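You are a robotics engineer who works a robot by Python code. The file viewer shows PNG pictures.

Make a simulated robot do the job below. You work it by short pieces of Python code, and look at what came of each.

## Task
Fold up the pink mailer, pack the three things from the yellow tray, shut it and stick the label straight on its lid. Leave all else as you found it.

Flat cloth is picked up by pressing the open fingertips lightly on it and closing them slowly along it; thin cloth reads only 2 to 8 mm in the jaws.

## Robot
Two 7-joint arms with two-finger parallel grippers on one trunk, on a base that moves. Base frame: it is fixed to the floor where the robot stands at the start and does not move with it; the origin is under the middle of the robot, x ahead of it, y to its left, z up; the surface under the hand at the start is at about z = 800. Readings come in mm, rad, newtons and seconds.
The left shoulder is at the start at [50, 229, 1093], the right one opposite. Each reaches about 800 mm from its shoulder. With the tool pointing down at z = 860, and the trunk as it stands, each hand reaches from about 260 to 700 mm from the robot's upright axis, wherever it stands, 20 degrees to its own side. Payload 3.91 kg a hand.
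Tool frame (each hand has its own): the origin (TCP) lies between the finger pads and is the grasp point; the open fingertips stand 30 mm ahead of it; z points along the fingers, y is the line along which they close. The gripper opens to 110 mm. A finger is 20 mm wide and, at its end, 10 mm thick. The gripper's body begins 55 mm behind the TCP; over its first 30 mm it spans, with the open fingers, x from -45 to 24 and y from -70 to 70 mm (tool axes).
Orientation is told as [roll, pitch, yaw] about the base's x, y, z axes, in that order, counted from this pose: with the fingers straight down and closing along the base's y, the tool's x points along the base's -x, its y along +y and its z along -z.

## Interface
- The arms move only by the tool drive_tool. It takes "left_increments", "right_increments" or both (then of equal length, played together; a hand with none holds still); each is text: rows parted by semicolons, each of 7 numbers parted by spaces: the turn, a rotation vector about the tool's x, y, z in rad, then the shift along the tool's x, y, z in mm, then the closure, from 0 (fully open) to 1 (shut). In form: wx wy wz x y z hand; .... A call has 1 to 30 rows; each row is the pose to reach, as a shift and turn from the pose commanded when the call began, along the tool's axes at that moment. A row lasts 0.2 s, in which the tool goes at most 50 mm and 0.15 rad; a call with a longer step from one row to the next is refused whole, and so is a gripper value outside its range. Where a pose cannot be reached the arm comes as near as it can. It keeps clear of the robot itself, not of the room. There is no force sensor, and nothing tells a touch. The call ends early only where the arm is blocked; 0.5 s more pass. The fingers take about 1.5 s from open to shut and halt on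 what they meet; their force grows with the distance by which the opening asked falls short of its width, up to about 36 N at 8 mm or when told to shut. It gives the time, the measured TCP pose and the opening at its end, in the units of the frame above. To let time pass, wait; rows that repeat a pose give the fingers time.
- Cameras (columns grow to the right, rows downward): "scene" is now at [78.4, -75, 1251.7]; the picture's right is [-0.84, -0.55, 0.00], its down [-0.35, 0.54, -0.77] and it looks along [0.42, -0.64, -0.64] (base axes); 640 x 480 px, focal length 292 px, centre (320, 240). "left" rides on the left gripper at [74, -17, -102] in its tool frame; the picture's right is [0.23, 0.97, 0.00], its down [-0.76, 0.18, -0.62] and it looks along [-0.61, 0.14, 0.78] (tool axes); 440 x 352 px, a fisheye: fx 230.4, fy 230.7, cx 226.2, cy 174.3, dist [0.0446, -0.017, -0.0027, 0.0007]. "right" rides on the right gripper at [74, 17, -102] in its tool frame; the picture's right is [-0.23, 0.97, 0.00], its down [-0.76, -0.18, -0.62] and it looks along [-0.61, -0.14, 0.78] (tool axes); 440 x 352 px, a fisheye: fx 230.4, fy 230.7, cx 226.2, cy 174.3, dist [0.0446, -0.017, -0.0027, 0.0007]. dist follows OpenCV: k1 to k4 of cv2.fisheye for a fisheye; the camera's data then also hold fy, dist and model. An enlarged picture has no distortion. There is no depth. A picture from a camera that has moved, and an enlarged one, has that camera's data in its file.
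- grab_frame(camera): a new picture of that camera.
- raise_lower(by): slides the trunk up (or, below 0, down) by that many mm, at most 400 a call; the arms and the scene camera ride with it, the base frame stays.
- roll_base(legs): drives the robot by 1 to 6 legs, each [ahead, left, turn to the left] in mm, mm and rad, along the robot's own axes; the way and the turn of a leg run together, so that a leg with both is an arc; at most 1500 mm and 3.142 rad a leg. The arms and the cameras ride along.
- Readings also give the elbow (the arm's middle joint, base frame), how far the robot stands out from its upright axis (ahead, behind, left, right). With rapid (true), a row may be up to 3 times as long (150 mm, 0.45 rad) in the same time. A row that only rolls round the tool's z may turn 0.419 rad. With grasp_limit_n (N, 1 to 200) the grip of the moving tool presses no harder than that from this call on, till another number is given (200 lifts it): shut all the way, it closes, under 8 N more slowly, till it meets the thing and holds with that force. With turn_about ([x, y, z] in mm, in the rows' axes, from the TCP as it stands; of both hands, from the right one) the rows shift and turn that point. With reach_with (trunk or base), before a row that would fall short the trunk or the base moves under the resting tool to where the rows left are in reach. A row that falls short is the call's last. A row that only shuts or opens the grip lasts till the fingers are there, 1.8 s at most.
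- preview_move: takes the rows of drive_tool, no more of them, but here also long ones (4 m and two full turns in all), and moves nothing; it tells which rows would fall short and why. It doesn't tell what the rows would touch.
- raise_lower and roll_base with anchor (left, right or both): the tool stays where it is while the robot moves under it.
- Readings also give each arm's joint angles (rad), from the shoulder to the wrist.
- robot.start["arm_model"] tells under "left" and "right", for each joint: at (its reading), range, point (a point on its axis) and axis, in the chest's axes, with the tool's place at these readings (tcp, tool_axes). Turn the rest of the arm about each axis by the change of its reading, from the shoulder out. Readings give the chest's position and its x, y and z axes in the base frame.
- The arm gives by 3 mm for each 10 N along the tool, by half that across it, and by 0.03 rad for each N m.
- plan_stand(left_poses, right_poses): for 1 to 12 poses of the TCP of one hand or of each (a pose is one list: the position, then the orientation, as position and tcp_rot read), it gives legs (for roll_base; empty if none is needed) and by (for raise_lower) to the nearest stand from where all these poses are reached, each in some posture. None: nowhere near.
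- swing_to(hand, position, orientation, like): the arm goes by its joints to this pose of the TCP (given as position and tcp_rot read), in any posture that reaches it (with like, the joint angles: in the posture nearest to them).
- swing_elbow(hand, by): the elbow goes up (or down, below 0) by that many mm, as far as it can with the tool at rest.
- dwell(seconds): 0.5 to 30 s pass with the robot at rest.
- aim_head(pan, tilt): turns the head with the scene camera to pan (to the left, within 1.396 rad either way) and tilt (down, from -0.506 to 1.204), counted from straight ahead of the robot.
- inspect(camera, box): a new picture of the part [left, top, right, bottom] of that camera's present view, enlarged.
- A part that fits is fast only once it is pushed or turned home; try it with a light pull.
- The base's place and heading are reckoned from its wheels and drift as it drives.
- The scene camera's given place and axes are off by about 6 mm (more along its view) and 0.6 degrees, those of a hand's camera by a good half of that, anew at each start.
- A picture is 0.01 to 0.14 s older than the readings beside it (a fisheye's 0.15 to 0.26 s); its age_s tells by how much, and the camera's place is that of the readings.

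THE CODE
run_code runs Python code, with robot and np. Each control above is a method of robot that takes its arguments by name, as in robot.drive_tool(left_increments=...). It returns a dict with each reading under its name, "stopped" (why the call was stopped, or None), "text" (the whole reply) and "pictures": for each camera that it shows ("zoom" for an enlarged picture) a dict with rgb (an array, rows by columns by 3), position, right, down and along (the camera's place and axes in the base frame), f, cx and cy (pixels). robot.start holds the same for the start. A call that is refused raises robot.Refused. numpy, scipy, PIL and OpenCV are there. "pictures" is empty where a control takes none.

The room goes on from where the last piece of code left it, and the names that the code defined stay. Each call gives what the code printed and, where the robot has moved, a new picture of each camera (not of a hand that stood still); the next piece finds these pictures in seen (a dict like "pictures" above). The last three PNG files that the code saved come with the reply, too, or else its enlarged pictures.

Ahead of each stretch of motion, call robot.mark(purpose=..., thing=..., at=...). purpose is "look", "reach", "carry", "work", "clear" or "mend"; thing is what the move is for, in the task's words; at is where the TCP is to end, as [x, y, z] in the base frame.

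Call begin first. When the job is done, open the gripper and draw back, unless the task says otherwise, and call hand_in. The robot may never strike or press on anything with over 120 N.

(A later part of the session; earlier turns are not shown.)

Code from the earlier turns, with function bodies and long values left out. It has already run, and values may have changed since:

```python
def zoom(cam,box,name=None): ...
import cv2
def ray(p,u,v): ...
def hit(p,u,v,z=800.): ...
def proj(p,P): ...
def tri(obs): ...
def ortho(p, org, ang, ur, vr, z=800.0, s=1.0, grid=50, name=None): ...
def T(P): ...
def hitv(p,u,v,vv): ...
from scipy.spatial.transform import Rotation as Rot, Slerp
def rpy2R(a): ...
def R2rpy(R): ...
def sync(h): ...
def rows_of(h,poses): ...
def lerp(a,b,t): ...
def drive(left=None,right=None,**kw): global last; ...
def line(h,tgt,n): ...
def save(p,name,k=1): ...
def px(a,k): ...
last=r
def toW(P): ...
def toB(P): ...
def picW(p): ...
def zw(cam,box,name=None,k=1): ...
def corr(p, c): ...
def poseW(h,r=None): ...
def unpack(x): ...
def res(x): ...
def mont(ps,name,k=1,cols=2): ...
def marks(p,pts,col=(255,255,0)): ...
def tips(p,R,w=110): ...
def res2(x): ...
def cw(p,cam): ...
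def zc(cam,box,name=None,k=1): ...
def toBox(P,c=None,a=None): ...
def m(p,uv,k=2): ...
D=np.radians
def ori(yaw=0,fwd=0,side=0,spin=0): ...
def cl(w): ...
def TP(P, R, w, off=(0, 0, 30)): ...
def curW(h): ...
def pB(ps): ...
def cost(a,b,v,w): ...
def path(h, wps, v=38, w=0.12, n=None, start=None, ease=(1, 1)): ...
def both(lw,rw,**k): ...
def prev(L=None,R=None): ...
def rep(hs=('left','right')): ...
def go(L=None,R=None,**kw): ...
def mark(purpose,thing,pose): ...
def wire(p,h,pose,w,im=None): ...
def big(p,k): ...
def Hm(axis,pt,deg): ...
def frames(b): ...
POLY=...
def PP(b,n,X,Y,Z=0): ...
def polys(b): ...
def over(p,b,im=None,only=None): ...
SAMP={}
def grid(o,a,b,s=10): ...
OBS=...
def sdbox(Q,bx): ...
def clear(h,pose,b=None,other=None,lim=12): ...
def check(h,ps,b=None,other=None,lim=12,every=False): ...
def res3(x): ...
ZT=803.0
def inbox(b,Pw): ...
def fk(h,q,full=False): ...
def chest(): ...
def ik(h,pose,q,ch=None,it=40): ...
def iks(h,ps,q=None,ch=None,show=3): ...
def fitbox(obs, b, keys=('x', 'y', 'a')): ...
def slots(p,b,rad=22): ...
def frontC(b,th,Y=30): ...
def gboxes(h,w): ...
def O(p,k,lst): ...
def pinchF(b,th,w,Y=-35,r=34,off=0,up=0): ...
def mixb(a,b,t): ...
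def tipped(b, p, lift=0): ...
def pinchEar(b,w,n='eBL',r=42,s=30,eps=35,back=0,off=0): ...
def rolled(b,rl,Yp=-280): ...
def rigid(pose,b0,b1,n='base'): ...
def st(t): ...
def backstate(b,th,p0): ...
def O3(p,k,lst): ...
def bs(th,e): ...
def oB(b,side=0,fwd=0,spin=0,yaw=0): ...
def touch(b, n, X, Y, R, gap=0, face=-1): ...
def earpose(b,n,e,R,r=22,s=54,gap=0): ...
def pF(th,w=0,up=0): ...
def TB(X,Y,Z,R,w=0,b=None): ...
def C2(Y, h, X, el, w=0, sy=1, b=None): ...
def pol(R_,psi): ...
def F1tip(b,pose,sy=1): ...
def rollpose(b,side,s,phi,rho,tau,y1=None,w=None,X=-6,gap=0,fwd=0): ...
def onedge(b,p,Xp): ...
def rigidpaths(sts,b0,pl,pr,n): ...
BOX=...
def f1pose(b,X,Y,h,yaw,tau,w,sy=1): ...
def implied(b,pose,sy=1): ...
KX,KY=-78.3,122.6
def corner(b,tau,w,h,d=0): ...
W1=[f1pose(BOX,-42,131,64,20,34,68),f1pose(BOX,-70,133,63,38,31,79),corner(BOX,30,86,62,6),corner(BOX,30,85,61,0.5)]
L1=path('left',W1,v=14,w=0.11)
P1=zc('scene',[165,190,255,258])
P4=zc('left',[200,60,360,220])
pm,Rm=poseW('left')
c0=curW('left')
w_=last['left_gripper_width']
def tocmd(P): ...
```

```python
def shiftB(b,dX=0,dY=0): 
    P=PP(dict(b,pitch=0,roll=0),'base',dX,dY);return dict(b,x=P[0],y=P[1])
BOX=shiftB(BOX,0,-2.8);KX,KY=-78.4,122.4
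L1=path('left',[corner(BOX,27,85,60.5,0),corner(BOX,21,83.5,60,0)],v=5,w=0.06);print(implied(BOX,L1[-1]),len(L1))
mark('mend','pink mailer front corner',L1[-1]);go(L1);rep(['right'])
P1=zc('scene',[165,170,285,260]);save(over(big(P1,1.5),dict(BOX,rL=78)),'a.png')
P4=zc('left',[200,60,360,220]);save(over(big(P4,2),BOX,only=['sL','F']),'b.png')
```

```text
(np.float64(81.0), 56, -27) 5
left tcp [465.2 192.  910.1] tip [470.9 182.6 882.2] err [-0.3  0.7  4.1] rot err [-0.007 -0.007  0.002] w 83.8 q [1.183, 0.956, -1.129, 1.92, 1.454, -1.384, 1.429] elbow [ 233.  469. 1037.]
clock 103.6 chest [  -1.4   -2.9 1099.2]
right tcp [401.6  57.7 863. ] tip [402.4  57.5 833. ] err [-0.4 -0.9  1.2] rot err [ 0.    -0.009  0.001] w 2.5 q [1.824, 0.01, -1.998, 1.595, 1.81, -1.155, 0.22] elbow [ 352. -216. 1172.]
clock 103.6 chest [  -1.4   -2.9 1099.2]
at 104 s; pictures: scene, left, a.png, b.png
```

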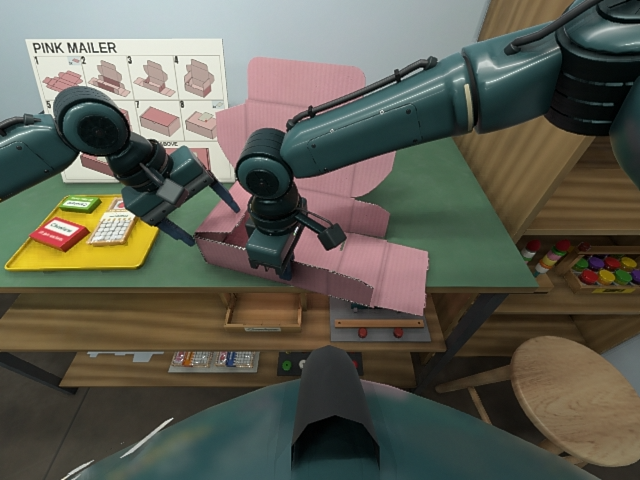

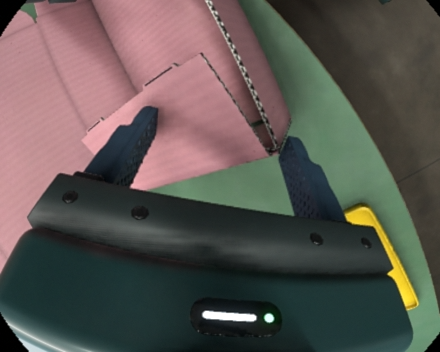

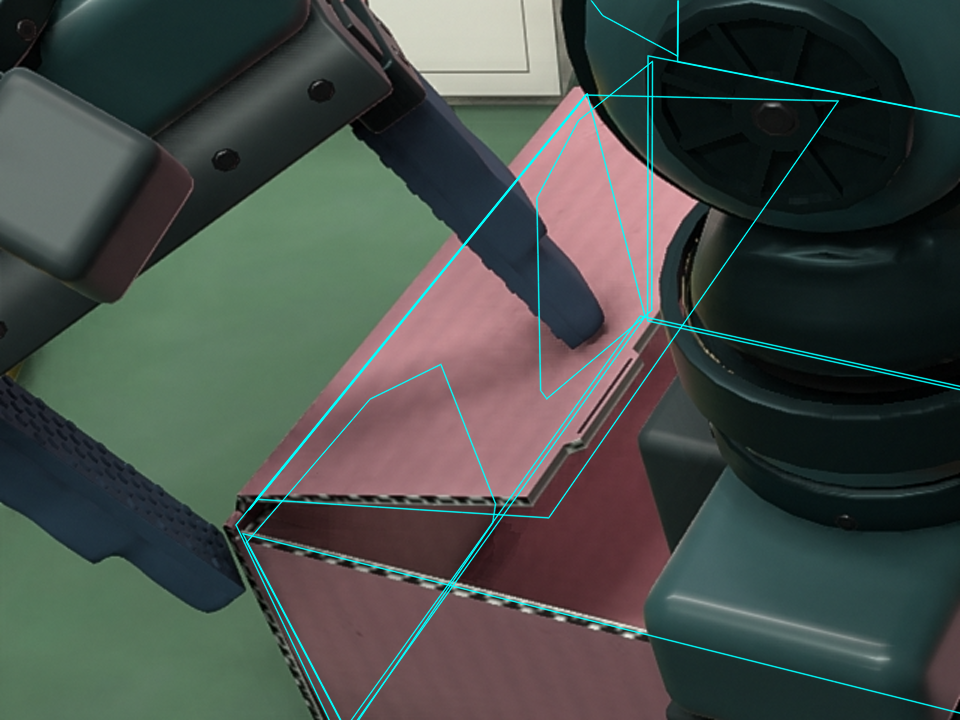

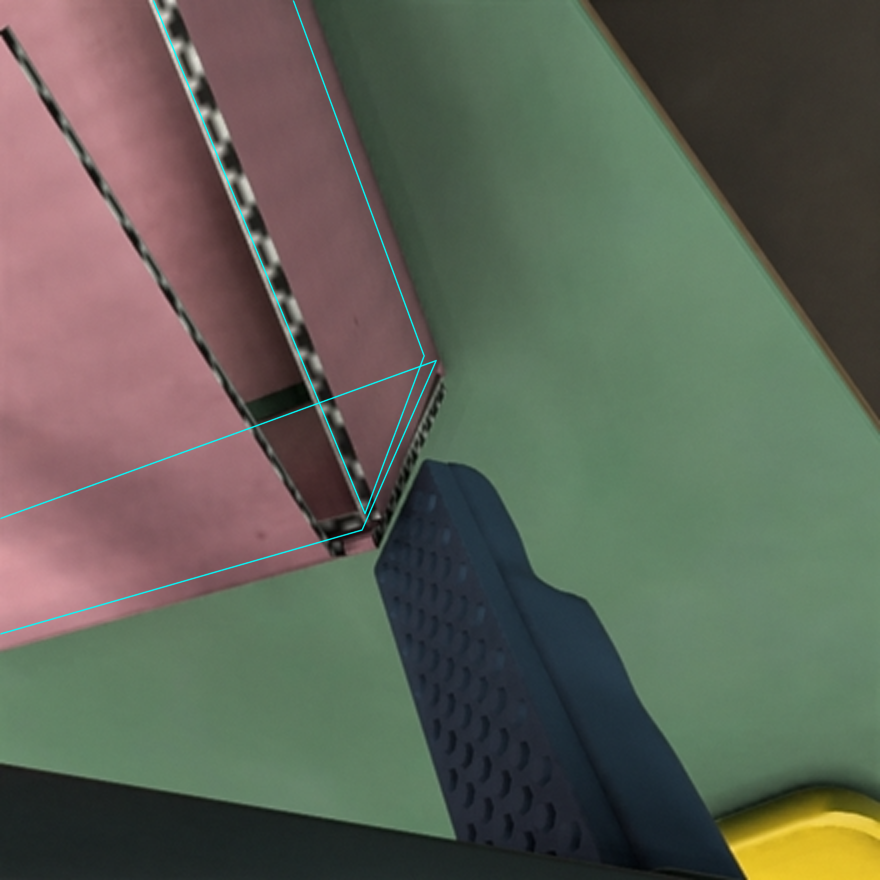

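```python
c1=curW('right');mark('mend','pink mailer front wall',c1)
go(R=[(c1[0],c1[1],cl(30))]);rep(['left'])
P1=zc('scene',[165,170,285,260]);save(over(big(P1,1.5),dict(BOX,rL=76)),'a.png')
P4=zc('left',[200,60,360,220]);save(over(big(P4,2),BOX,only=['sL','F']),'b.png')
P5=zc('scene',[300,150,460,320]);save(over(big(P5,1.5),BOX),'c.png')
```

```text
right tcp [402.   56.8 861.5] tip [402.6  56.7 831.5] err [-0.  -1.7 -0.3] rot err [ 0.    -0.003  0.001] w 30.6 q [1.819, 0.009, -1.998, 1.588, 1.813, -1.159, 0.211] elbow [ 351. -216. 1164.]
clock 104.6 chest [  -1.    -2.9 1099.2]
left tcp [465.6 189.4 910.9] tip [471.2 180.  882.9] err [ 0.1 -2.   4.9] rot err [-0.001 -0.004 -0.002] w 83.9 q [1.187, 0.951, -1.131, 1.918, 1.45, -1.389, 1.431] elbow [ 230.  470. 1035.]
clock 104.6 chest [  -1.    -2.9 1099.2]
at 105 s; pictures: scene, right, a.png, b.png, c.png
```

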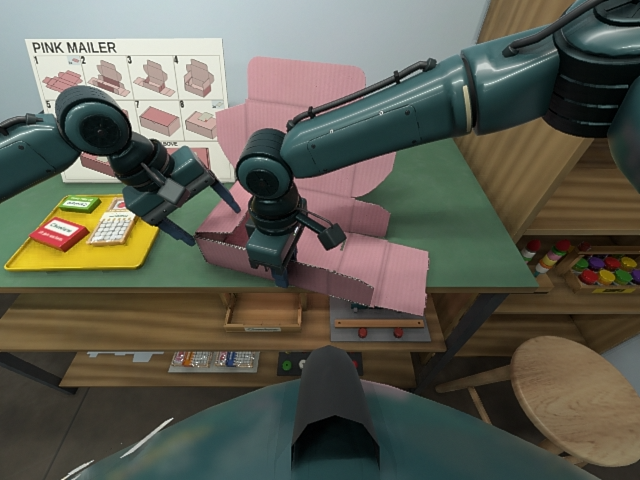

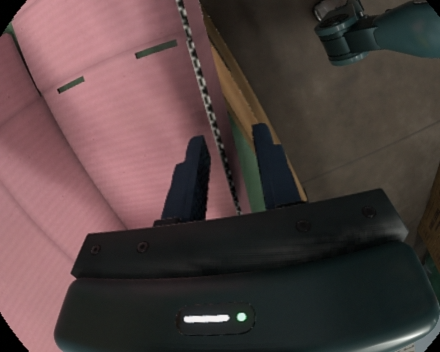

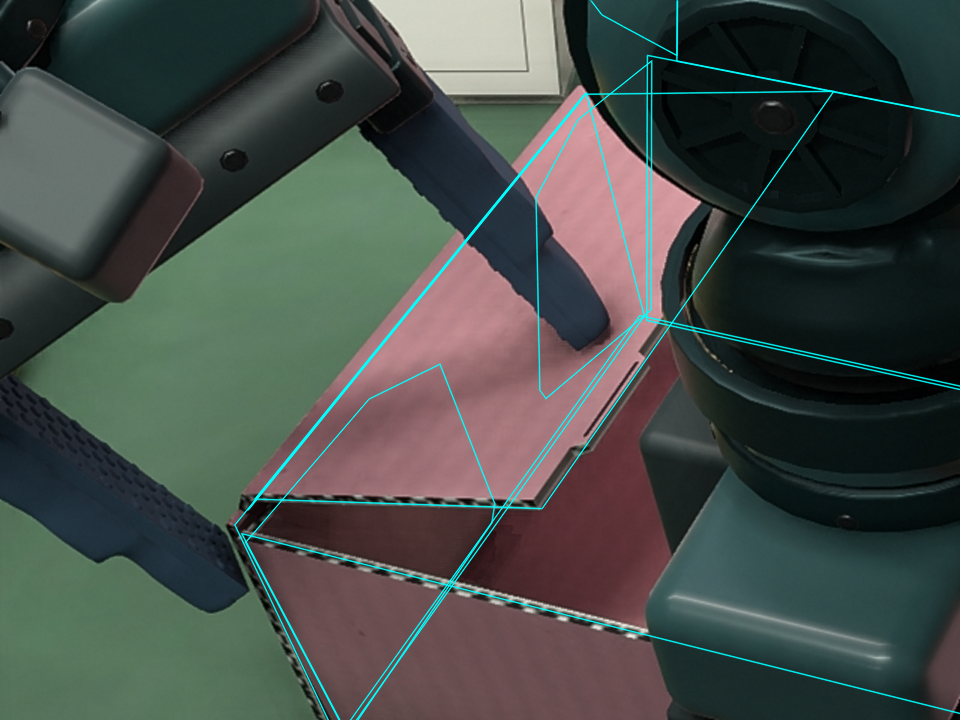

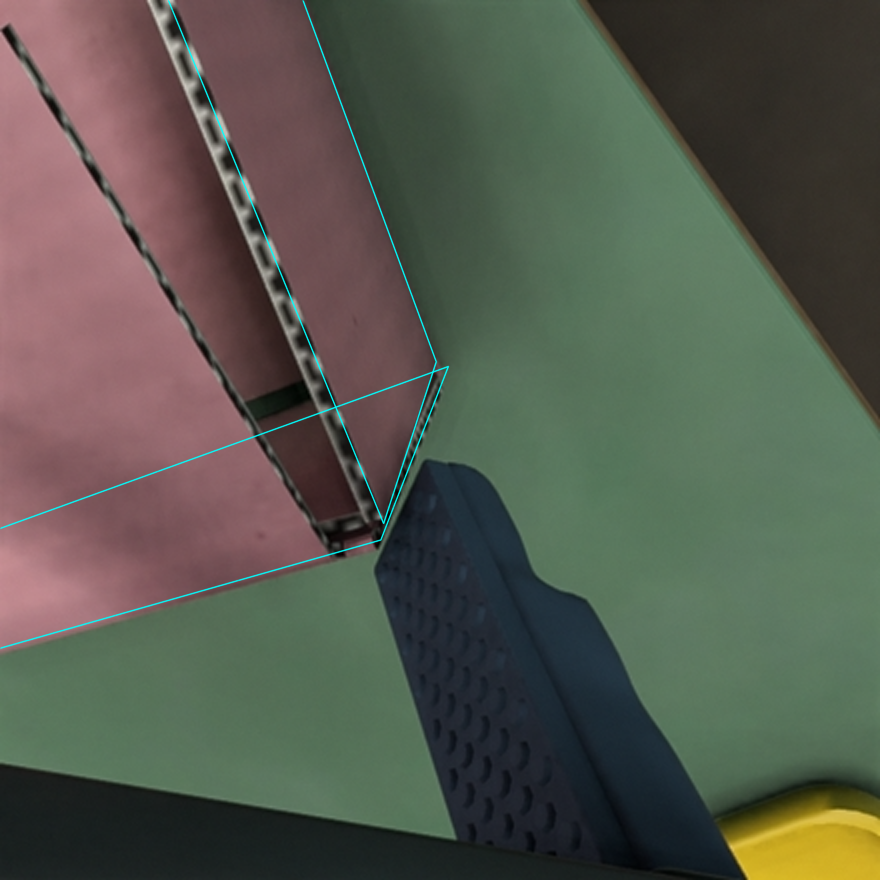

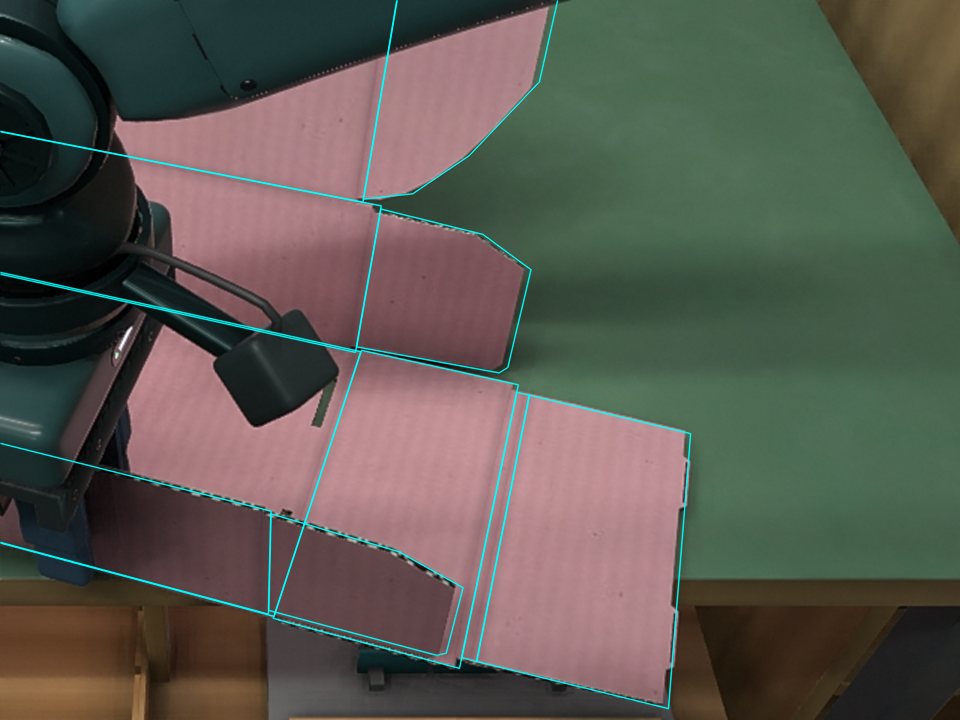

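```python
BOX.update(rL=75,F=87.5);BR=shiftB(BOX,0,2)
def pE(b,w,r=40,s=18,**k): return pinchEar(b,w,n='eBR',r=r,s=s,eps=38,**k)
c1=curW('right')
Rw=[(c1[0]+[0,-4,62],c1[1],cl(36),24),TB(-20,-190,125,oB(BR,side=22,spin=88),44),TB(70,-240,85,oB(BR,side=45,spin=90),44),pE(BR,44,r=56,s=98)+(25,),pE(BR,36)+(16,)]
Ra=path('right',Rw);check('right',Ra,BR,curW('left'));iks('right',Ra,show=3);prev(R=Ra)
print(clear('right',pE(dict(BR,B=90,eBR=0),0),dict(BR,B=90,eBR=0)))
```

```text
right 21 rows; nearest: {'wrist/shelf': (-10.6, 14), 'block/wR': (10.2, 20)}
0 [ 1.84  0.01 -1.97  1.59  1.84 -1.18  0.21] 0.0 0.0 elb [ 350. -217. 1175.] wr [ 399.   59. 1066.]
3 [ 1.93  0.12 -1.9   1.68  1.89 -1.21  0.19] 0.0 0.0 elb [ 341. -251. 1204.] wr [ 396.   33. 1122.]
6 [ 1.97  0.68 -1.91  2.03  1.81 -1.05  0.04] 0.0 0.0 elb [ 285. -412. 1192.] wr [ 389. -136. 1135.]
9 [ 1.8   1.09 -1.89  1.98  1.92 -0.85 -0.51] 0.0 0.0 elb [ 208. -497. 1130.] wr [ 413. -282. 1085.]
12 [ 1.52  1.   -1.77  1.58  2.38 -0.88 -1.04] 0.0 0.0 elb [ 234. -481. 1085.] wr [ 487. -336. 1011.]
15 [ 1.32  0.81 -1.59  1.23  2.53 -1.13 -1.12] 0.0 0.0 elb [ 270. -443. 1042.] wr [ 542. -341.  966.]
18 [ 1.31  0.72 -1.6   1.21  2.51 -1.06 -1.08] 0.0 0.0 elb [ 287. -422. 1036.] wr [ 549. -298.  958.]
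20 [ 1.32  0.67 -1.61  1.22  2.5  -1.01 -1.03] 0.0 0.0 elb [ 297. -408. 1034.] wr [ 551. -266.  957.]
right min margin (np.float64(0.33), 'j5', 14) worst err 0.0
preview 21 rows: every row is in reach
{'tip+/B': 11.8, 'tip-/B': 11.9, 'tip+/eBR': -0.4, 'fin+/eBR': -0.4, 'tip-/eBR': 0.4, 'fin-/eBR': 0.4, 'block/wR': 10.0}
at 105 s; pictures: scene
```

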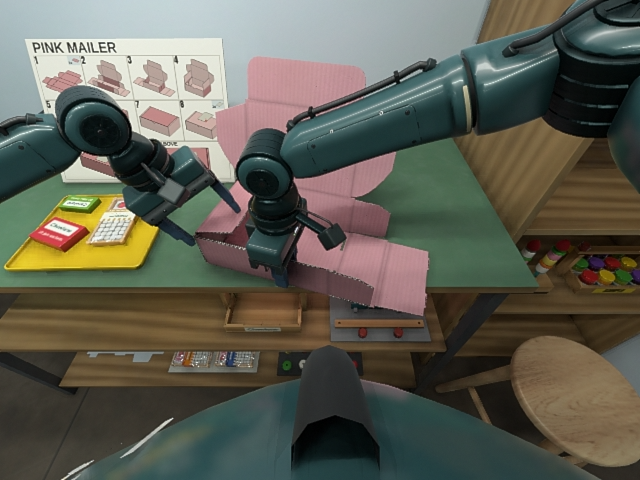

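```python
ps=zc('scene',[100,90,520,405],'s.png')
pl=cw(robot.grab_frame(camera='left')['pictures']['left'],'left')
pr=cw(robot.grab_frame(camera='right')['pictures']['right'],'right')
from PIL import Image
Image.fromarray(over(ps,BOX)).save('s.png')
Image.fromarray(cv2.resize(pl['rgb'],None,fx=2,fy=2,interpolation=cv2.INTER_CUBIC)).save('l.png')
Image.fromarray(cv2.resize(pr['rgb'],None,fx=2,fy=2,interpolation=cv2.INTER_CUBIC)).save('r.png')
```

```text
at 105 s; pictures: s.png, l.png, r.png
```

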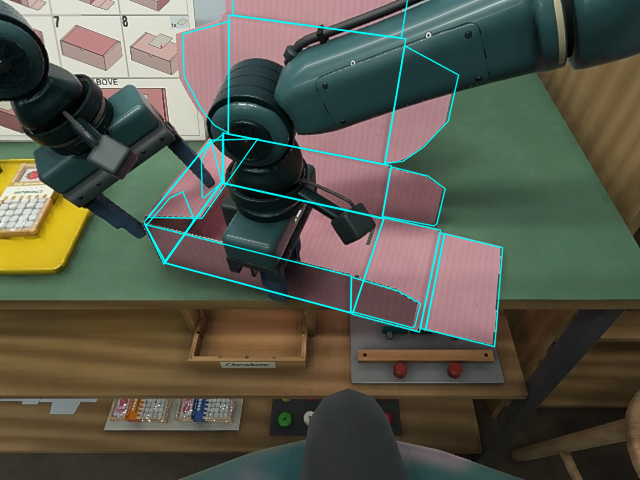

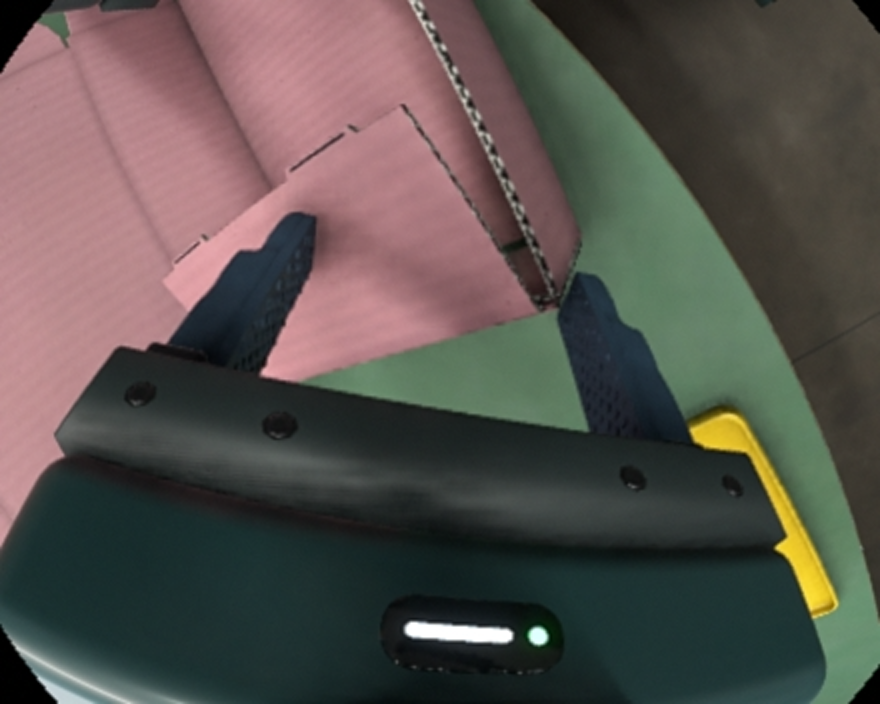

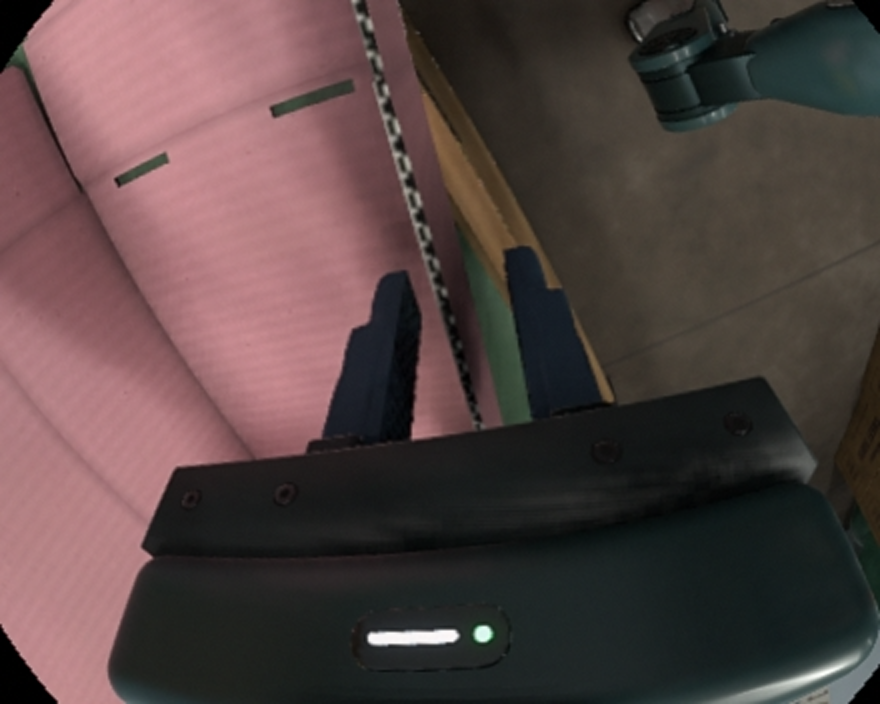

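```python
def segd(A,B,Q):
    d=B-A;t=np.clip((Q-A)@d/(d@d),0,1);return np.linalg.norm(Q-A-t[:,None]*d,axis=1).min()
def armcheck(h,ps,b=None,q=None,ch=None,every=False):
    q=last[h+'_joint angles'] if q is None else q;worst={}
    for i,p in enumerate(ps):
        q,e,er,P=ik(h,p,q,ch);S=dict(OBS);bb=b[i] if isinstance(b,list) else b
        if bb is not None:
            f=frames(bb);S['box']=np.vstack([(SAMP[n]@f[n].T)[:,:3] for n in SAMP])
        row={}
        for n,Q in S.items():
            d=min(segd(P[3],P[5],Q)-55,segd(P[1],P[3],Q)-60)
            if d<60: row[n]=round(d)
            if d<60 and(n not in worst or d<worst[n][0]): worst[n]=(round(d),i)
        if every: print(i,P[3].round(0),P[5].round(0),row)
    print(h,'arm nearest',worst)
def pE2(b,w,r,s,eps,**k): return pinchEar(b,w,n='eBR',r=r,s=s,eps=eps,**k)
c=curW('right');print(c[0],c[1].round(2),inbox(BOX,c[0]+30*c[1][:,2]))
up=(c[0]+[0,0,50],c[1],cl(30))
Rm=oB(BR,side=20,fwd=0,spin=90) 
print(Rm.round(2),pE2(BR,34,90,76,55)[1].round(2))
wp=[up,TB(0,-150,105,Rot.from_matrix([c[1],pE2(BR,34,90,76,55)[1]]).mean().as_matrix(),34,BR),pE2(BR,34,92,78,55,off=50),pE2(BR,34,88,74,52,off=0)+(25,),pE2(BR,34,62,46,42)+(25,),pE(BR,26)+(22,)]
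Ra=path('right',wp)
check('right',Ra,BOX,curW('left'),every=True)
iks('right',Ra);armcheck('right',Ra,BOX,every=True)
```

```text
[402.033  58.552 861.791] [[-0.3  -0.95  0.02]
 [-0.95  0.3  -0.01]
 [-0.   -0.02 -1.  ]] [-77.524 -42.2    28.795]
[[-0.28 -0.95  0.1 ]
 [-0.9   0.3   0.33]
 [-0.34  0.   -0.94]] [[-0.4  -0.9  -0.18]
 [-0.73  0.19  0.66]
 [-0.56  0.39 -0.73]]
0 [403.  58. 854.] {}
1 [403.  58. 883.] {}
2 [407.  41. 894.] {}
3 [419.   4. 901.] {}
4 [433. -38. 906.] {}
5 [447. -70. 908.] {}
6 [462. -98. 908.] {}
7 [ 479. -123.  906.] {}
8 [ 497. -136.  904.] {}
9 [ 522. -140.  896.] {}
10 [ 543. -142.  883.] {}
11 [ 543. -130.  869.] {}
12 [ 540. -108.  855.] {}
13 [539. -91. 843.] {}
14 [539. -82. 838.] {'block/wR': 8.5}
right 15 rows; nearest: {'block/wR': (8.5, 14)}
0 [ 1.86  0.02 -1.96  1.59  1.85 -1.2   0.2 ] 0.0 0.0 elb [ 349. -218. 1179.] wr [ 399.   60. 1074.]
3 [ 1.88  0.34 -1.88  1.73  1.93 -1.16  0.03] 0.0 0.0 elb [ 336. -316. 1183.] wr [ 428.  -37. 1117.]
6 [ 1.73  0.73 -1.79  1.66  2.11 -1.16 -0.44] 0.0 0.0 elb [ 291. -424. 1135.] wr [ 489. -200. 1101.]
9 [ 1.55  0.73 -1.68  1.27  2.36 -1.28 -0.85] 0.0 0.0 elb [ 294. -423. 1092.] wr [ 559. -288. 1055.]
12 [ 1.37  0.7  -1.61  1.21  2.46 -1.1  -0.99] 0.0 0.0 elb [ 295. -416. 1048.] wr [ 558. -286.  984.]
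14 [ 1.3   0.67 -1.59  1.22  2.48 -1.01 -1.02] 0.0 0.0 elb [ 296. -408. 1031.] wr [ 551. -266.  957.]
right min margin (np.float64(0.38), 'j5', 14) worst err 0.0
0 [ 349. -218. 1179.] [ 399.   60. 1074.] {}
1 [ 345. -225. 1193.] [ 400.   57. 1103.] {}
2 [ 345. -263. 1191.] [ 411.   20. 1112.] {}
3 [ 336. -316. 1183.] [ 428.  -37. 1117.] {}
4 [ 321. -366. 1170.] [ 448.  -99. 1117.] {}
5 [ 305. -400. 1153.] [ 468. -150. 1112.] {}
6 [ 291. -424. 1135.] [ 489. -200. 1101.] {}
7 [ 282. -436. 1117.] [ 512. -245. 1086.] {'shelf': 39}
8 [ 283. -437. 1101.] [ 536. -278. 1068.] {'shelf': 13}
9 [ 294. -423. 1092.] [ 559. -288. 1055.] {'shelf': 2}
10 [ 304. -409. 1082.] [ 578. -293. 1039.] {'shelf': -2}
11 [ 299. -414. 1066.] [ 570. -295. 1013.] {'shelf': -2}
12 [ 295. -416. 1048.] [ 558. -286.  984.] {'shelf': 6}
13 [ 295. -411. 1037.] [ 553. -273.  965.] {'shelf': 16}
14 [ 296. -408. 1031.] [ 551. -266.  957.] {'shelf': 21}
right arm nearest {'shelf': (-2, 11)}
at 105 s; pictures: none, as the robot has not moved
```

```python
Ra0=pE2(BR,36,55,92,74)
wp=[up,TB(0,-150,100,Rot.from_matrix([c[1],Ra0[1]]).mean().as_matrix(),36,BR),pE2(BR,36,58,93,75,off=35),pE2(BR,36,52,88,72,off=0)+(25,),pE2(BR,34,44,57,57)+(25,),pE(BR,26)+(22,)]
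Ra=path('right',wp)
check('right',Ra,BOX,curW('left'),every=True)
iks('right',Ra);armcheck('right',Ra,BOX)
prev(None,Ra)
p=zc('scene',[400,0,640,180],'s.png')
im=p['rgb'].copy()
for z in (800,900,1000,1100,1170):
    uv=proj(p,np.array([[485,-390,z]]))[0];print(uv.round())
    cv2.circle(im,tuple(int(v) for v in uv),4,(255,0,0),-1)
save(im,'s.png')
p=cw(robot.grab_frame(camera='scene')['pictures']['scene'],'scene');im=p['rgb'].copy()
for z in (800,900,1000,1100,1170):
  for x in (485,600,700):
    uv=proj(p,np.array([[x,-390,z]]))[0]
    cv2.circle(im,tuple(int(v) for v in uv),2,(255,0,0),-1)
save(im,'l.png',1.6)
```

```text
0 [403.  58. 855.] {}
1 [402.  58. 883.] {}
2 [407.  40. 892.] {}
3 [419.   3. 898.] {}
4 [434. -40. 902.] {}
5 [448. -74. 903.] {}
6 [ 464. -109.  893.] {}
7 [ 482. -139.  878.] {}
8 [ 501. -150.  864.] {'tip-/eBR': 9.7}
9 [ 525. -151.  850.] {}
10 [ 529. -146.  844.] {}
11 [ 530. -130.  842.] {}
12 [ 532. -115.  840.] {'block/wR': 11.1}
13 [ 535. -102.  839.] {'block/wR': 9.4}
14 [537. -88. 838.] {'block/wR': 8.0}
15 [539. -82. 838.] {'block/wR': 8.5}
right 16 rows; nearest: {'tip-/eBR': (9.7, 8), 'block/wR': (8.0, 14)}
0 [ 1.86  0.02 -1.96  1.59  1.85 -1.2   0.2 ] 0.0 0.0 elb [ 349. -218. 1179.] wr [ 399.   60. 1075.]
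3 [ 1.88  0.28 -1.89  1.67  1.96 -1.24  0.  ] 0.0 0.0 elb [ 340. -298. 1185.] wr [ 435.  -21. 1116.]
6 [ 1.77  0.6  -1.86  1.54  2.09 -1.33 -0.45] 0.0 0.0 elb [ 313. -390. 1146.] wr [ 510. -168. 1100.]
9 [ 1.59  0.54 -1.81  1.09  2.21 -1.44 -0.84] 0.0 0.0 elb [ 325. -374. 1099.] wr [ 588. -240. 1041.]
12 [ 1.45  0.62 -1.7   1.17  2.33 -1.21 -0.9 ] 0.0 0.0 elb [ 310. -397. 1066.] wr [ 571. -261. 1000.]
15 [ 1.3   0.67 -1.57  1.22  2.47 -1.02 -1.02] 0.0 0.0 elb [ 295. -408. 1030.] wr [ 551. -266.  957.]
right min margin (np.float64(0.4), 'j5', 15) worst err 0.0
right arm nearest {'shelf': (19, 13)}
preview 16 rows: every row is in reach
[318. 662.]
[396. 562.]
[503. 426.]
[654. 232.]
[805.  39.]
at 105 s; pictures: scene, s.png, l.png
```

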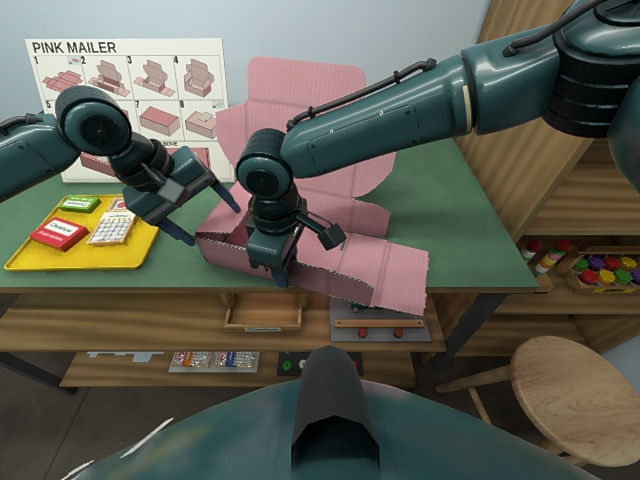

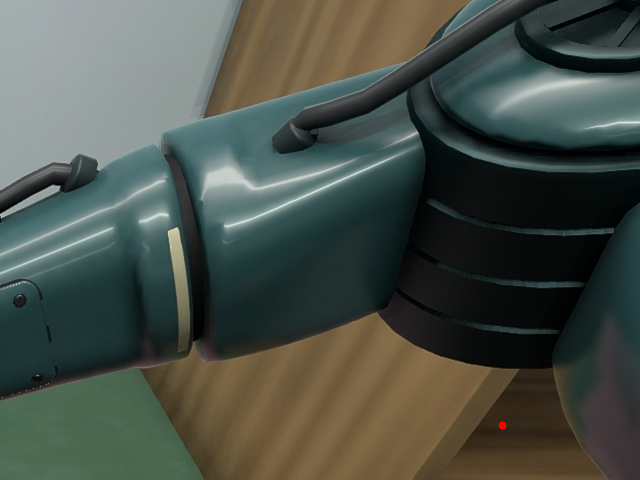

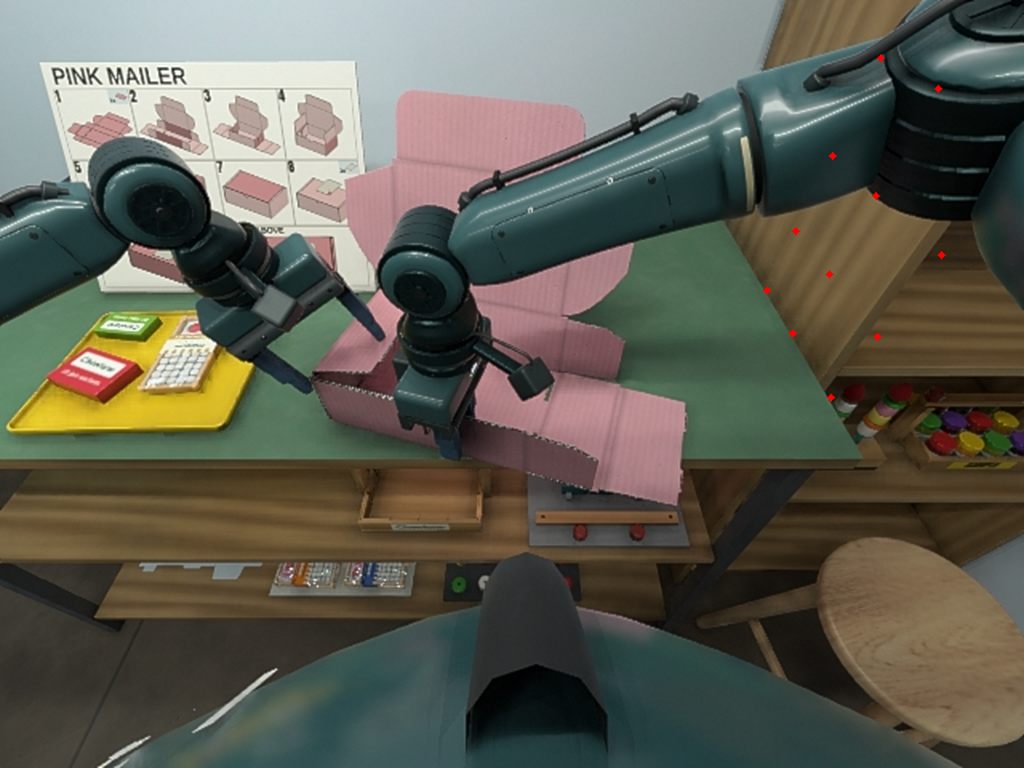

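```python
mark('reach','pink mailer (back wall, by its right ear)',Ra[-1])
r=go(None,Ra)
ps=zc('scene',[150,90,510,360]);save(over(ps,BOX),'s.png',1.5)
pr=big(cw(robot.grab_frame(camera='right')['pictures']['right'],'right'),2);save(over(pr,BR),'r.png')
```

```text
right tcp [ 539.6 -107.6  854.7] tip [538.1 -82.4 838.5] err [-0.7 -0.7  0.3] rot err [ 0.002 -0.006 -0.003] w 26.5 q [1.29, 0.675, -1.56, 1.232, 2.456, -1.018, -1.016] elbow [ 295. -409. 1032.]
clock 108.5 chest [  -2.    -2.5 1098.6]
at 109 s; pictures: scene, right, s.png, r.png
```

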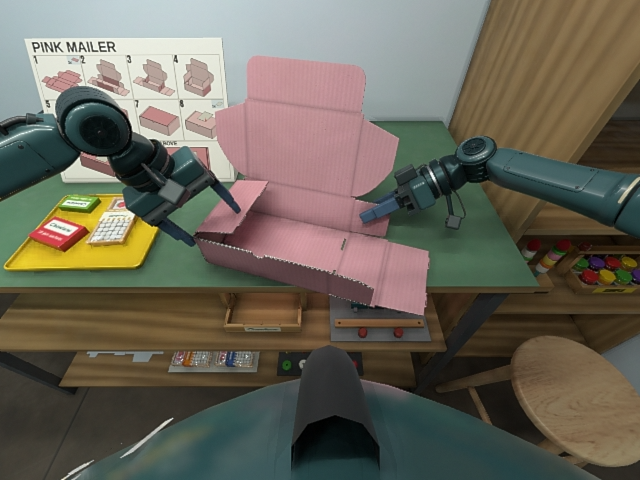

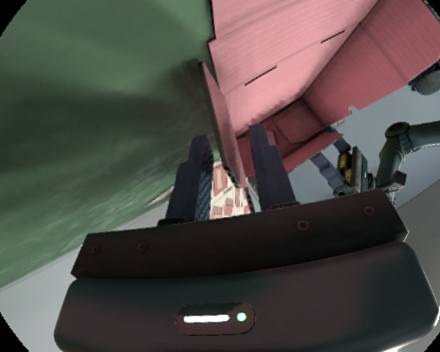

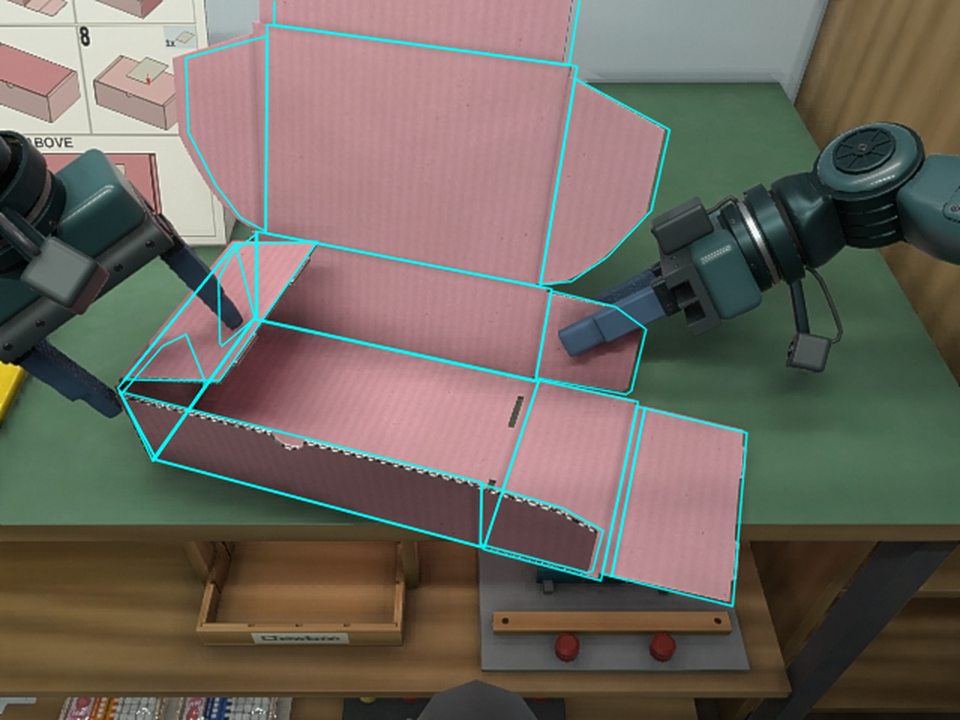

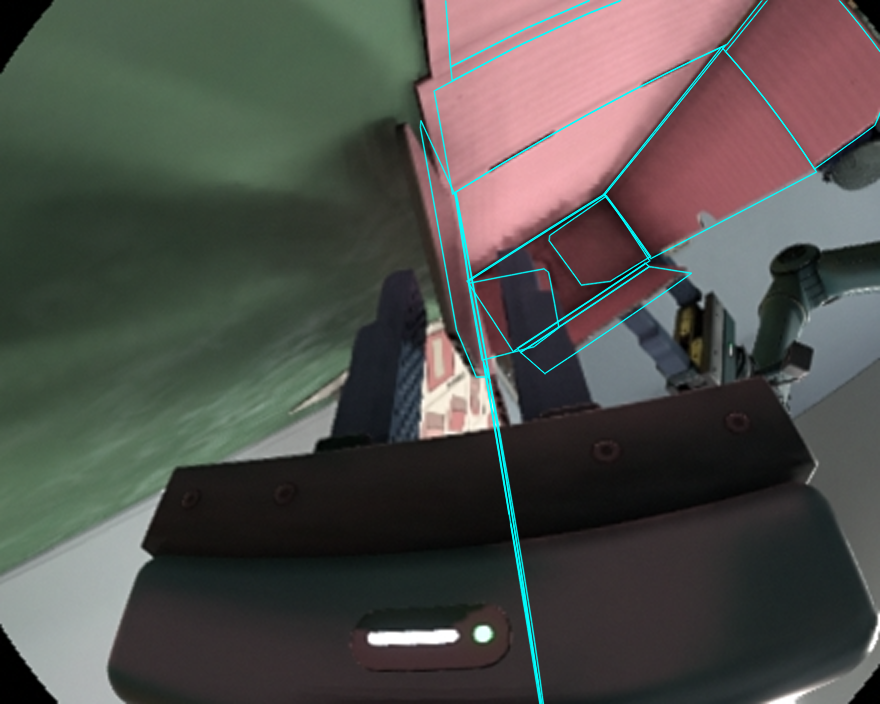

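```python
B90=dict(BOX,B=90,eBR=0,eBL=90);BR90=dict(BR,B=90,eBR=0)
keysL=[(22,84,60),(16,82,59),(11,80,55),(6,78,52),(2,74,46),(0,66,38),(0,55,32),(0,42,28),(0,28,27),(0,24,27)]
Lk=[corner(BOX,*k) for k in keysL]
for k,p in zip(keysL,Lk):
    im_=implied(BOX,p);print(k,im_,clear('left',p,dict(B90,rL=im_[0] if im_ else 180),pE(BR90,0),lim=8))
Rt=[pE(dict(BR,B=B_,eBR=e_),0) for B_,e_ in((69,-5),(74,-4),(80,-2),(86,-1),(89.5,0),(90,0))]
iks('right',Rt,show=5);armcheck('right',Rt);check('right',Rt)
print(pE(BR90,0)[0])
```

```text
(22, 84, 60) (np.float64(79.5), 56, -27) {'tip+/F': 1.8, 'tip+/eFL': 1.4, 'tip+/sL': 1.1, 'tip-/rL': 2.0}
(16, 82, 59) (np.float64(89.0), 55, -27) {'tip+/F': 1.4, 'tip+/eFL': 1.7, 'tip+/sL': 1.3, 'tip-/rL': 1.5}
(11, 80, 55) (np.float64(104.0), 40, -13) {'tip+/F': 1.6, 'fin+/F': 7.2, 'tip+/eFL': 1.6, 'tip+/sL': 0.9, 'fin+/sL': 6.4, 'tip-/rL': 1.4}
(6, 78, 52) (np.float64(117.0), 42, -14) {'tip+/F': 1.7, 'fin+/F': 4.0, 'tip+/eFL': 1.6, 'fin+/eFL': 5.1, 'tip+/sL': 0.9, 'fin+/sL': 3.5, 'tip+/tL': 7.0, 'fin+/tL': 7.2, 'tip-/rL': 2.5}
(2, 74, 46) (np.float64(131.0), 46, -17) {'tip+/F': 1.8, 'fin+/F': 1.9, 'tip+/eFL': 1.8, 'fin+/eFL': 1.9, 'tip+/sL': 0.9, 'fin+/sL': 1.8, 'tip+/tL': 7.5, 'fin+/tL': 5.6, 'tip-/rL': 2.3}
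(0, 66, 38) (np.float64(144.0), 49, -23) {'tip+/F': 1.3, 'fin+/F': 0.9, 'tip+/eFL': 1.3, 'fin+/eFL': 0.9, 'tip+/sL': 0.9, 'fin+/sL': 0.9, 'fin+/tL': 4.6, 'tip-/rL': 1.7}
(0, 55, 32) (np.float64(154.5), 50, -31) {'tip+/F': 1.5, 'fin+/F': 0.9, 'tip+/eFL': 1.5, 'fin+/eFL': 0.9, 'tip+/sL': 0.9, 'fin+/sL': 0.9, 'fin+/tL': 4.6, 'tip-/rL': 2.5}
(0, 42, 28) (np.float64(165.5), 50, -40) {'tip+/F': 1.7, 'fin+/F': 0.9, 'tip+/eFL': 1.6, 'fin+/eFL': 0.9, 'tip+/sL': 0.9, 'fin+/sL': 0.9, 'fin+/tL': 4.6, 'tip-/rL': 2.8, 'fin-/rL': 7.2}
(0, 28, 27) (np.float64(176.5), 48, -51) {'tip+/F': 1.7, 'fin+/F': 0.9, 'tip+/eFL': 1.7, 'fin+/eFL': 0.9, 'fin-/eFL': 7.2, 'tip+/sL': 0.9, 'fin+/sL': 0.9, 'fin+/tL': 4.6, 'fin-/tL': 3.9, 'tip-/rL': 2.7, 'fin-/rL': 3.2}
(0, 24, 27) (np.float64(180.0), 48, -54) {'tip+/F': 1.7, 'fin+/F': 0.9, 'tip+/eFL': 1.7, 'fin+/eFL': 0.9, 'tip-/eFL': 5.2, 'fin-/eFL': 4.5, 'tip+/sL': 0.9, 'fin+/sL': 0.9, 'tip-/sL': 7.8, 'fin-/sL': 7.0, 'fin+/tL': 4.6, 'fin-/tL': 1.5, 'tip-/rL': 2.0, 'fin-/rL': 1.1}
0 [ 1.3   0.68 -1.57  1.26  2.44 -0.99 -1.02] 0.0 0.0 elb [ 292. -411. 1030.] wr [ 545. -265.  960.]
5 [ 1.4   0.84 -1.72  1.67  2.08 -0.54 -0.84] 0.0 0.0 elb [ 267. -448. 1059.] wr [ 470. -242.  978.]
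right min margin (np.float64(0.43), 'j5', 0) worst err 0.0
right arm nearest {'shelf': (23, 0)}
right 6 rows; nearest: {}
[515.272 -99.243 860.67 ]
at 109 s; pictures: none, as the robot has not moved
```

```python
Rr=[pE(BR,13),pE(BR,0),pE(BR,0)]+Rt
cL=curW('left');un=corner(BOX,29,85,61)
Ll=path('left',[un],n=3)
Ll=[cL,cL][:1]+Ll+[un]*(len(Rr)-len(Ll)-1)
mark('work','pink mailer (stand the back wall upright)',Rr[-1])
r=go(Ll,Rr)
ps=zc('scene',[150,60,510,330]);save(over(ps,B90),'s.png',1.5)
pl=big(cw(robot.grab_frame(camera='left')['pictures']['left'],'left'),2);save(over(pl,dict(B90,rL=67)),'l.png')
pr=zc('right',[200,60,360,188]);save(pr,'r.png',1.5)
```

```text
left tcp [462.  197.1 910.5] tip [469.3 184.7 884.2] err [-0.6  0.9 -0.3] rot err [ 0.005  0.001 -0.003] w 85.2 q [1.141, 1.045, -1.108, 1.965, 1.499, -1.237, 1.377] elbow [ 212.  488. 1034.]
right tcp [ 514.5 -101.   860.5] tip [521.8 -78.4 842.1] err [-0.8 -1.8 -0.2] rot err [ 0.003 -0.004 -0.006] w 2.0 q [1.417, 0.848, -1.74, 1.682, 2.086, -0.524, -0.838] elbow [ 266. -449. 1060.]
clock 111.0 chest [  -1.1   -2.  1096.4]
at 111 s; pictures: scene, right, left, s.png, l.png, r.png
```

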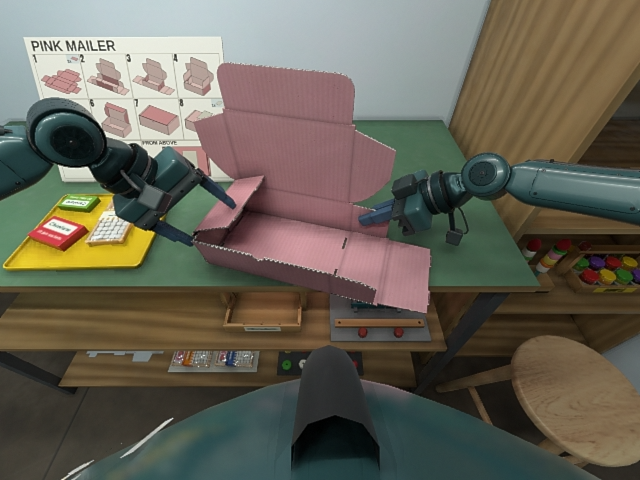

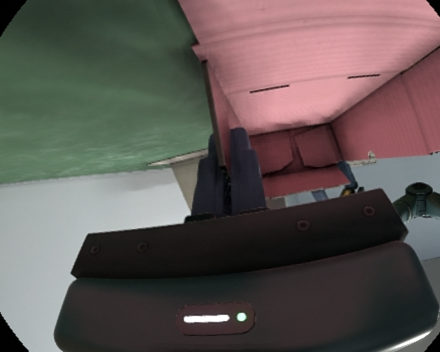

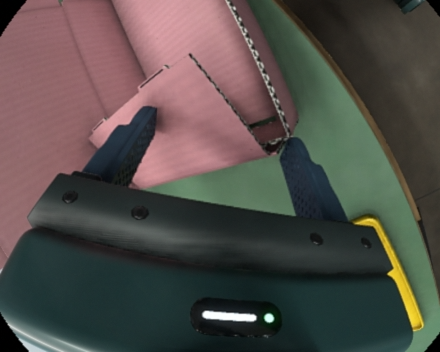

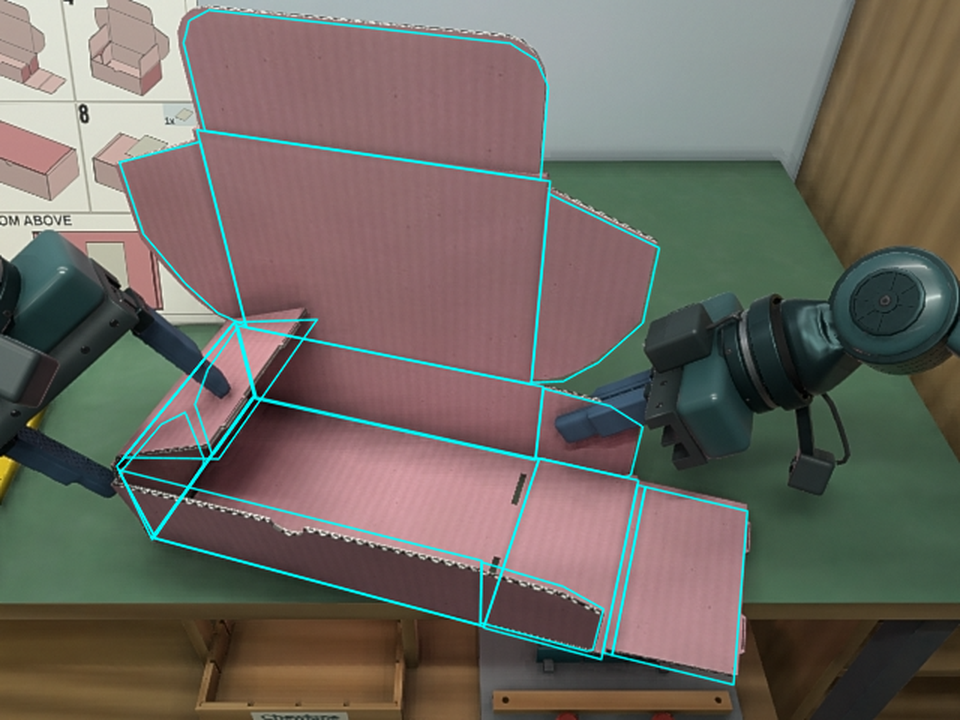

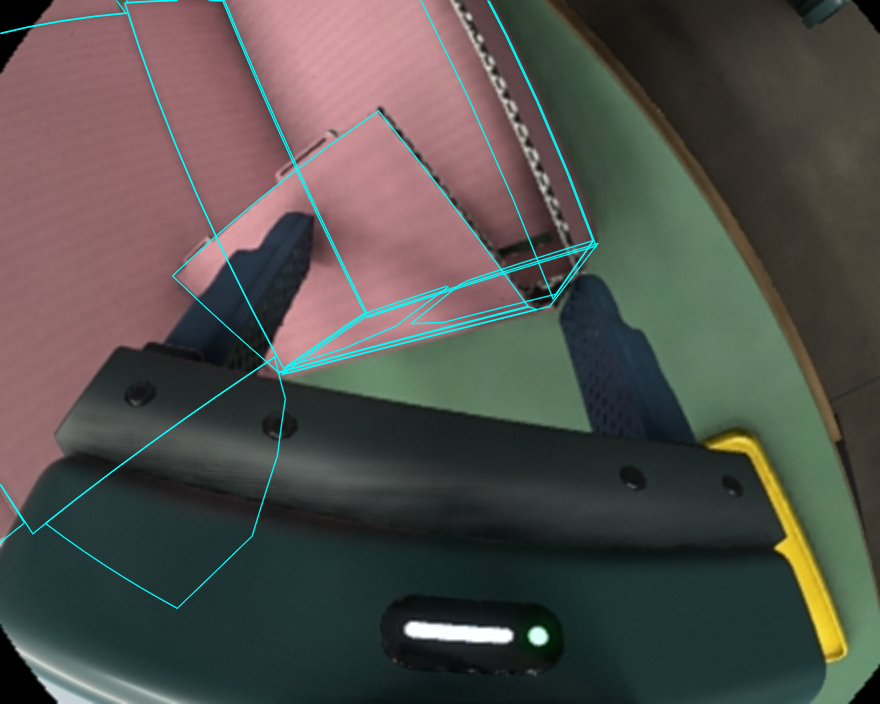

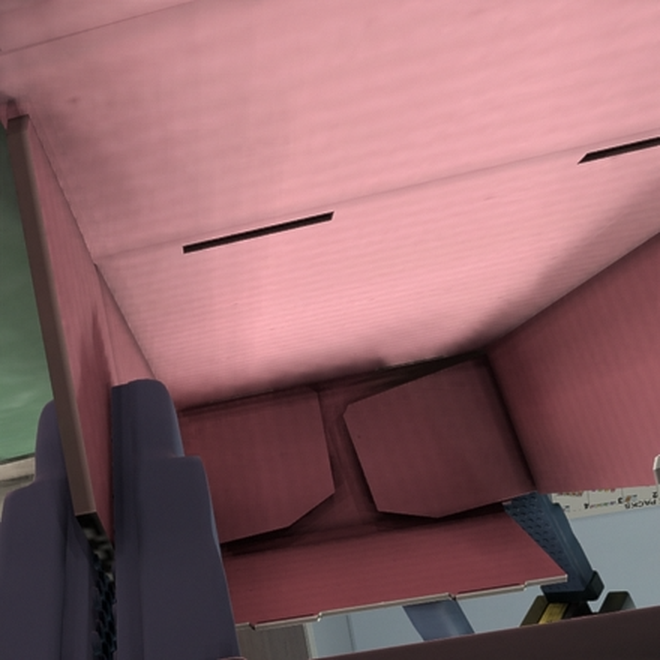

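```python
pl=zc('left',[220,80,330,190]);print(pl['rgb'].shape);save(pl,'l.png',2.5)
ps=zc('scene',[170,190,290,300]);print(ps['rgb'].shape);save(ps,'s.png',1.8)
pr=zc('right',[240,110,360,206]);print(pr['rgb'].shape);save(pr,'r.png',2)
print(POLY)
```

```text
(440, 440, 3)
(480, 640, 3)
(440, 440, 3)
{'base': [(-77, -121.5), (-77, 121.5), (77, 121.5), (77, -121.5)], 'F': [(-151.7, -119), (-151.7, 119), (-77, 119), (-77, -119)], 'B': [(77, -119), (77, 119), (151.5, 119), (151.5, -119)], 'lid': [(151.5, -110.4), (151.5, 110.4), (300.3, 110.4), (300.3, -110.4)], 'flap': [(300.5, -105), (300.5, 105), (350, 105), (362, 98), (368.4, 84), (368.4, -84), (362, -98), (350, -105)], 'eFL': [(-80, 119), (-80, 187.8), (-83.6, 191.2), (-133.5, 191.2), (-146.2, 166.6), (-150, 119)], 'eBL': [(80, 119), (80, 187.8), (83.6, 191.2), (133.5, 191.2), (146.2, 166.6), (150, 119)], 'wL': [(153, 110.4), (159.9, 132.2), (181.7, 153.6), (218.3, 176.3), (270.6, 176.3), (293, 110.4)], 'sL': [(-78, 121.5), (-78, 197.5), (78, 197.5), (78, 121.5)], 'tL': [(-73, 197.5), (-73, 203.4), (73, 203.4), (73, 197.5)], 'rL': [(-73, 203.4), (-71.3, 277), (71.3, 277), (73, 203.4)], 'eFR': [(-80, -119), (-80, -187.8), (-83.6, -191.2), (-133.5, -191.2), (-146.2, -166.6), (-150, -119)], 'eBR': [(80, -119), (80, -187.8), (83.6, -191.2), (133.5, -191.2), (146.2, -166.6), (150, -119)], 'wR': [(153, -110.4), (159.9, -132.2), (181.7, -153.6), (218.3, -176.3), (270.6, -176.3), (293, -110.4)], 'sR': [(-78, -121.5), (-78, -197.5), (78, -197.5), (78, -121.5)], 'tR': [(-73, -197.5), (-73, -203.4), (73, -203.4), (73, -197.5)], 'rR': [(-73, -203.4), (-71.3, -277), (71.3, -277), (73, -203.4)]}
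at 111 s; pictures: l.png, s.png, r.png
```

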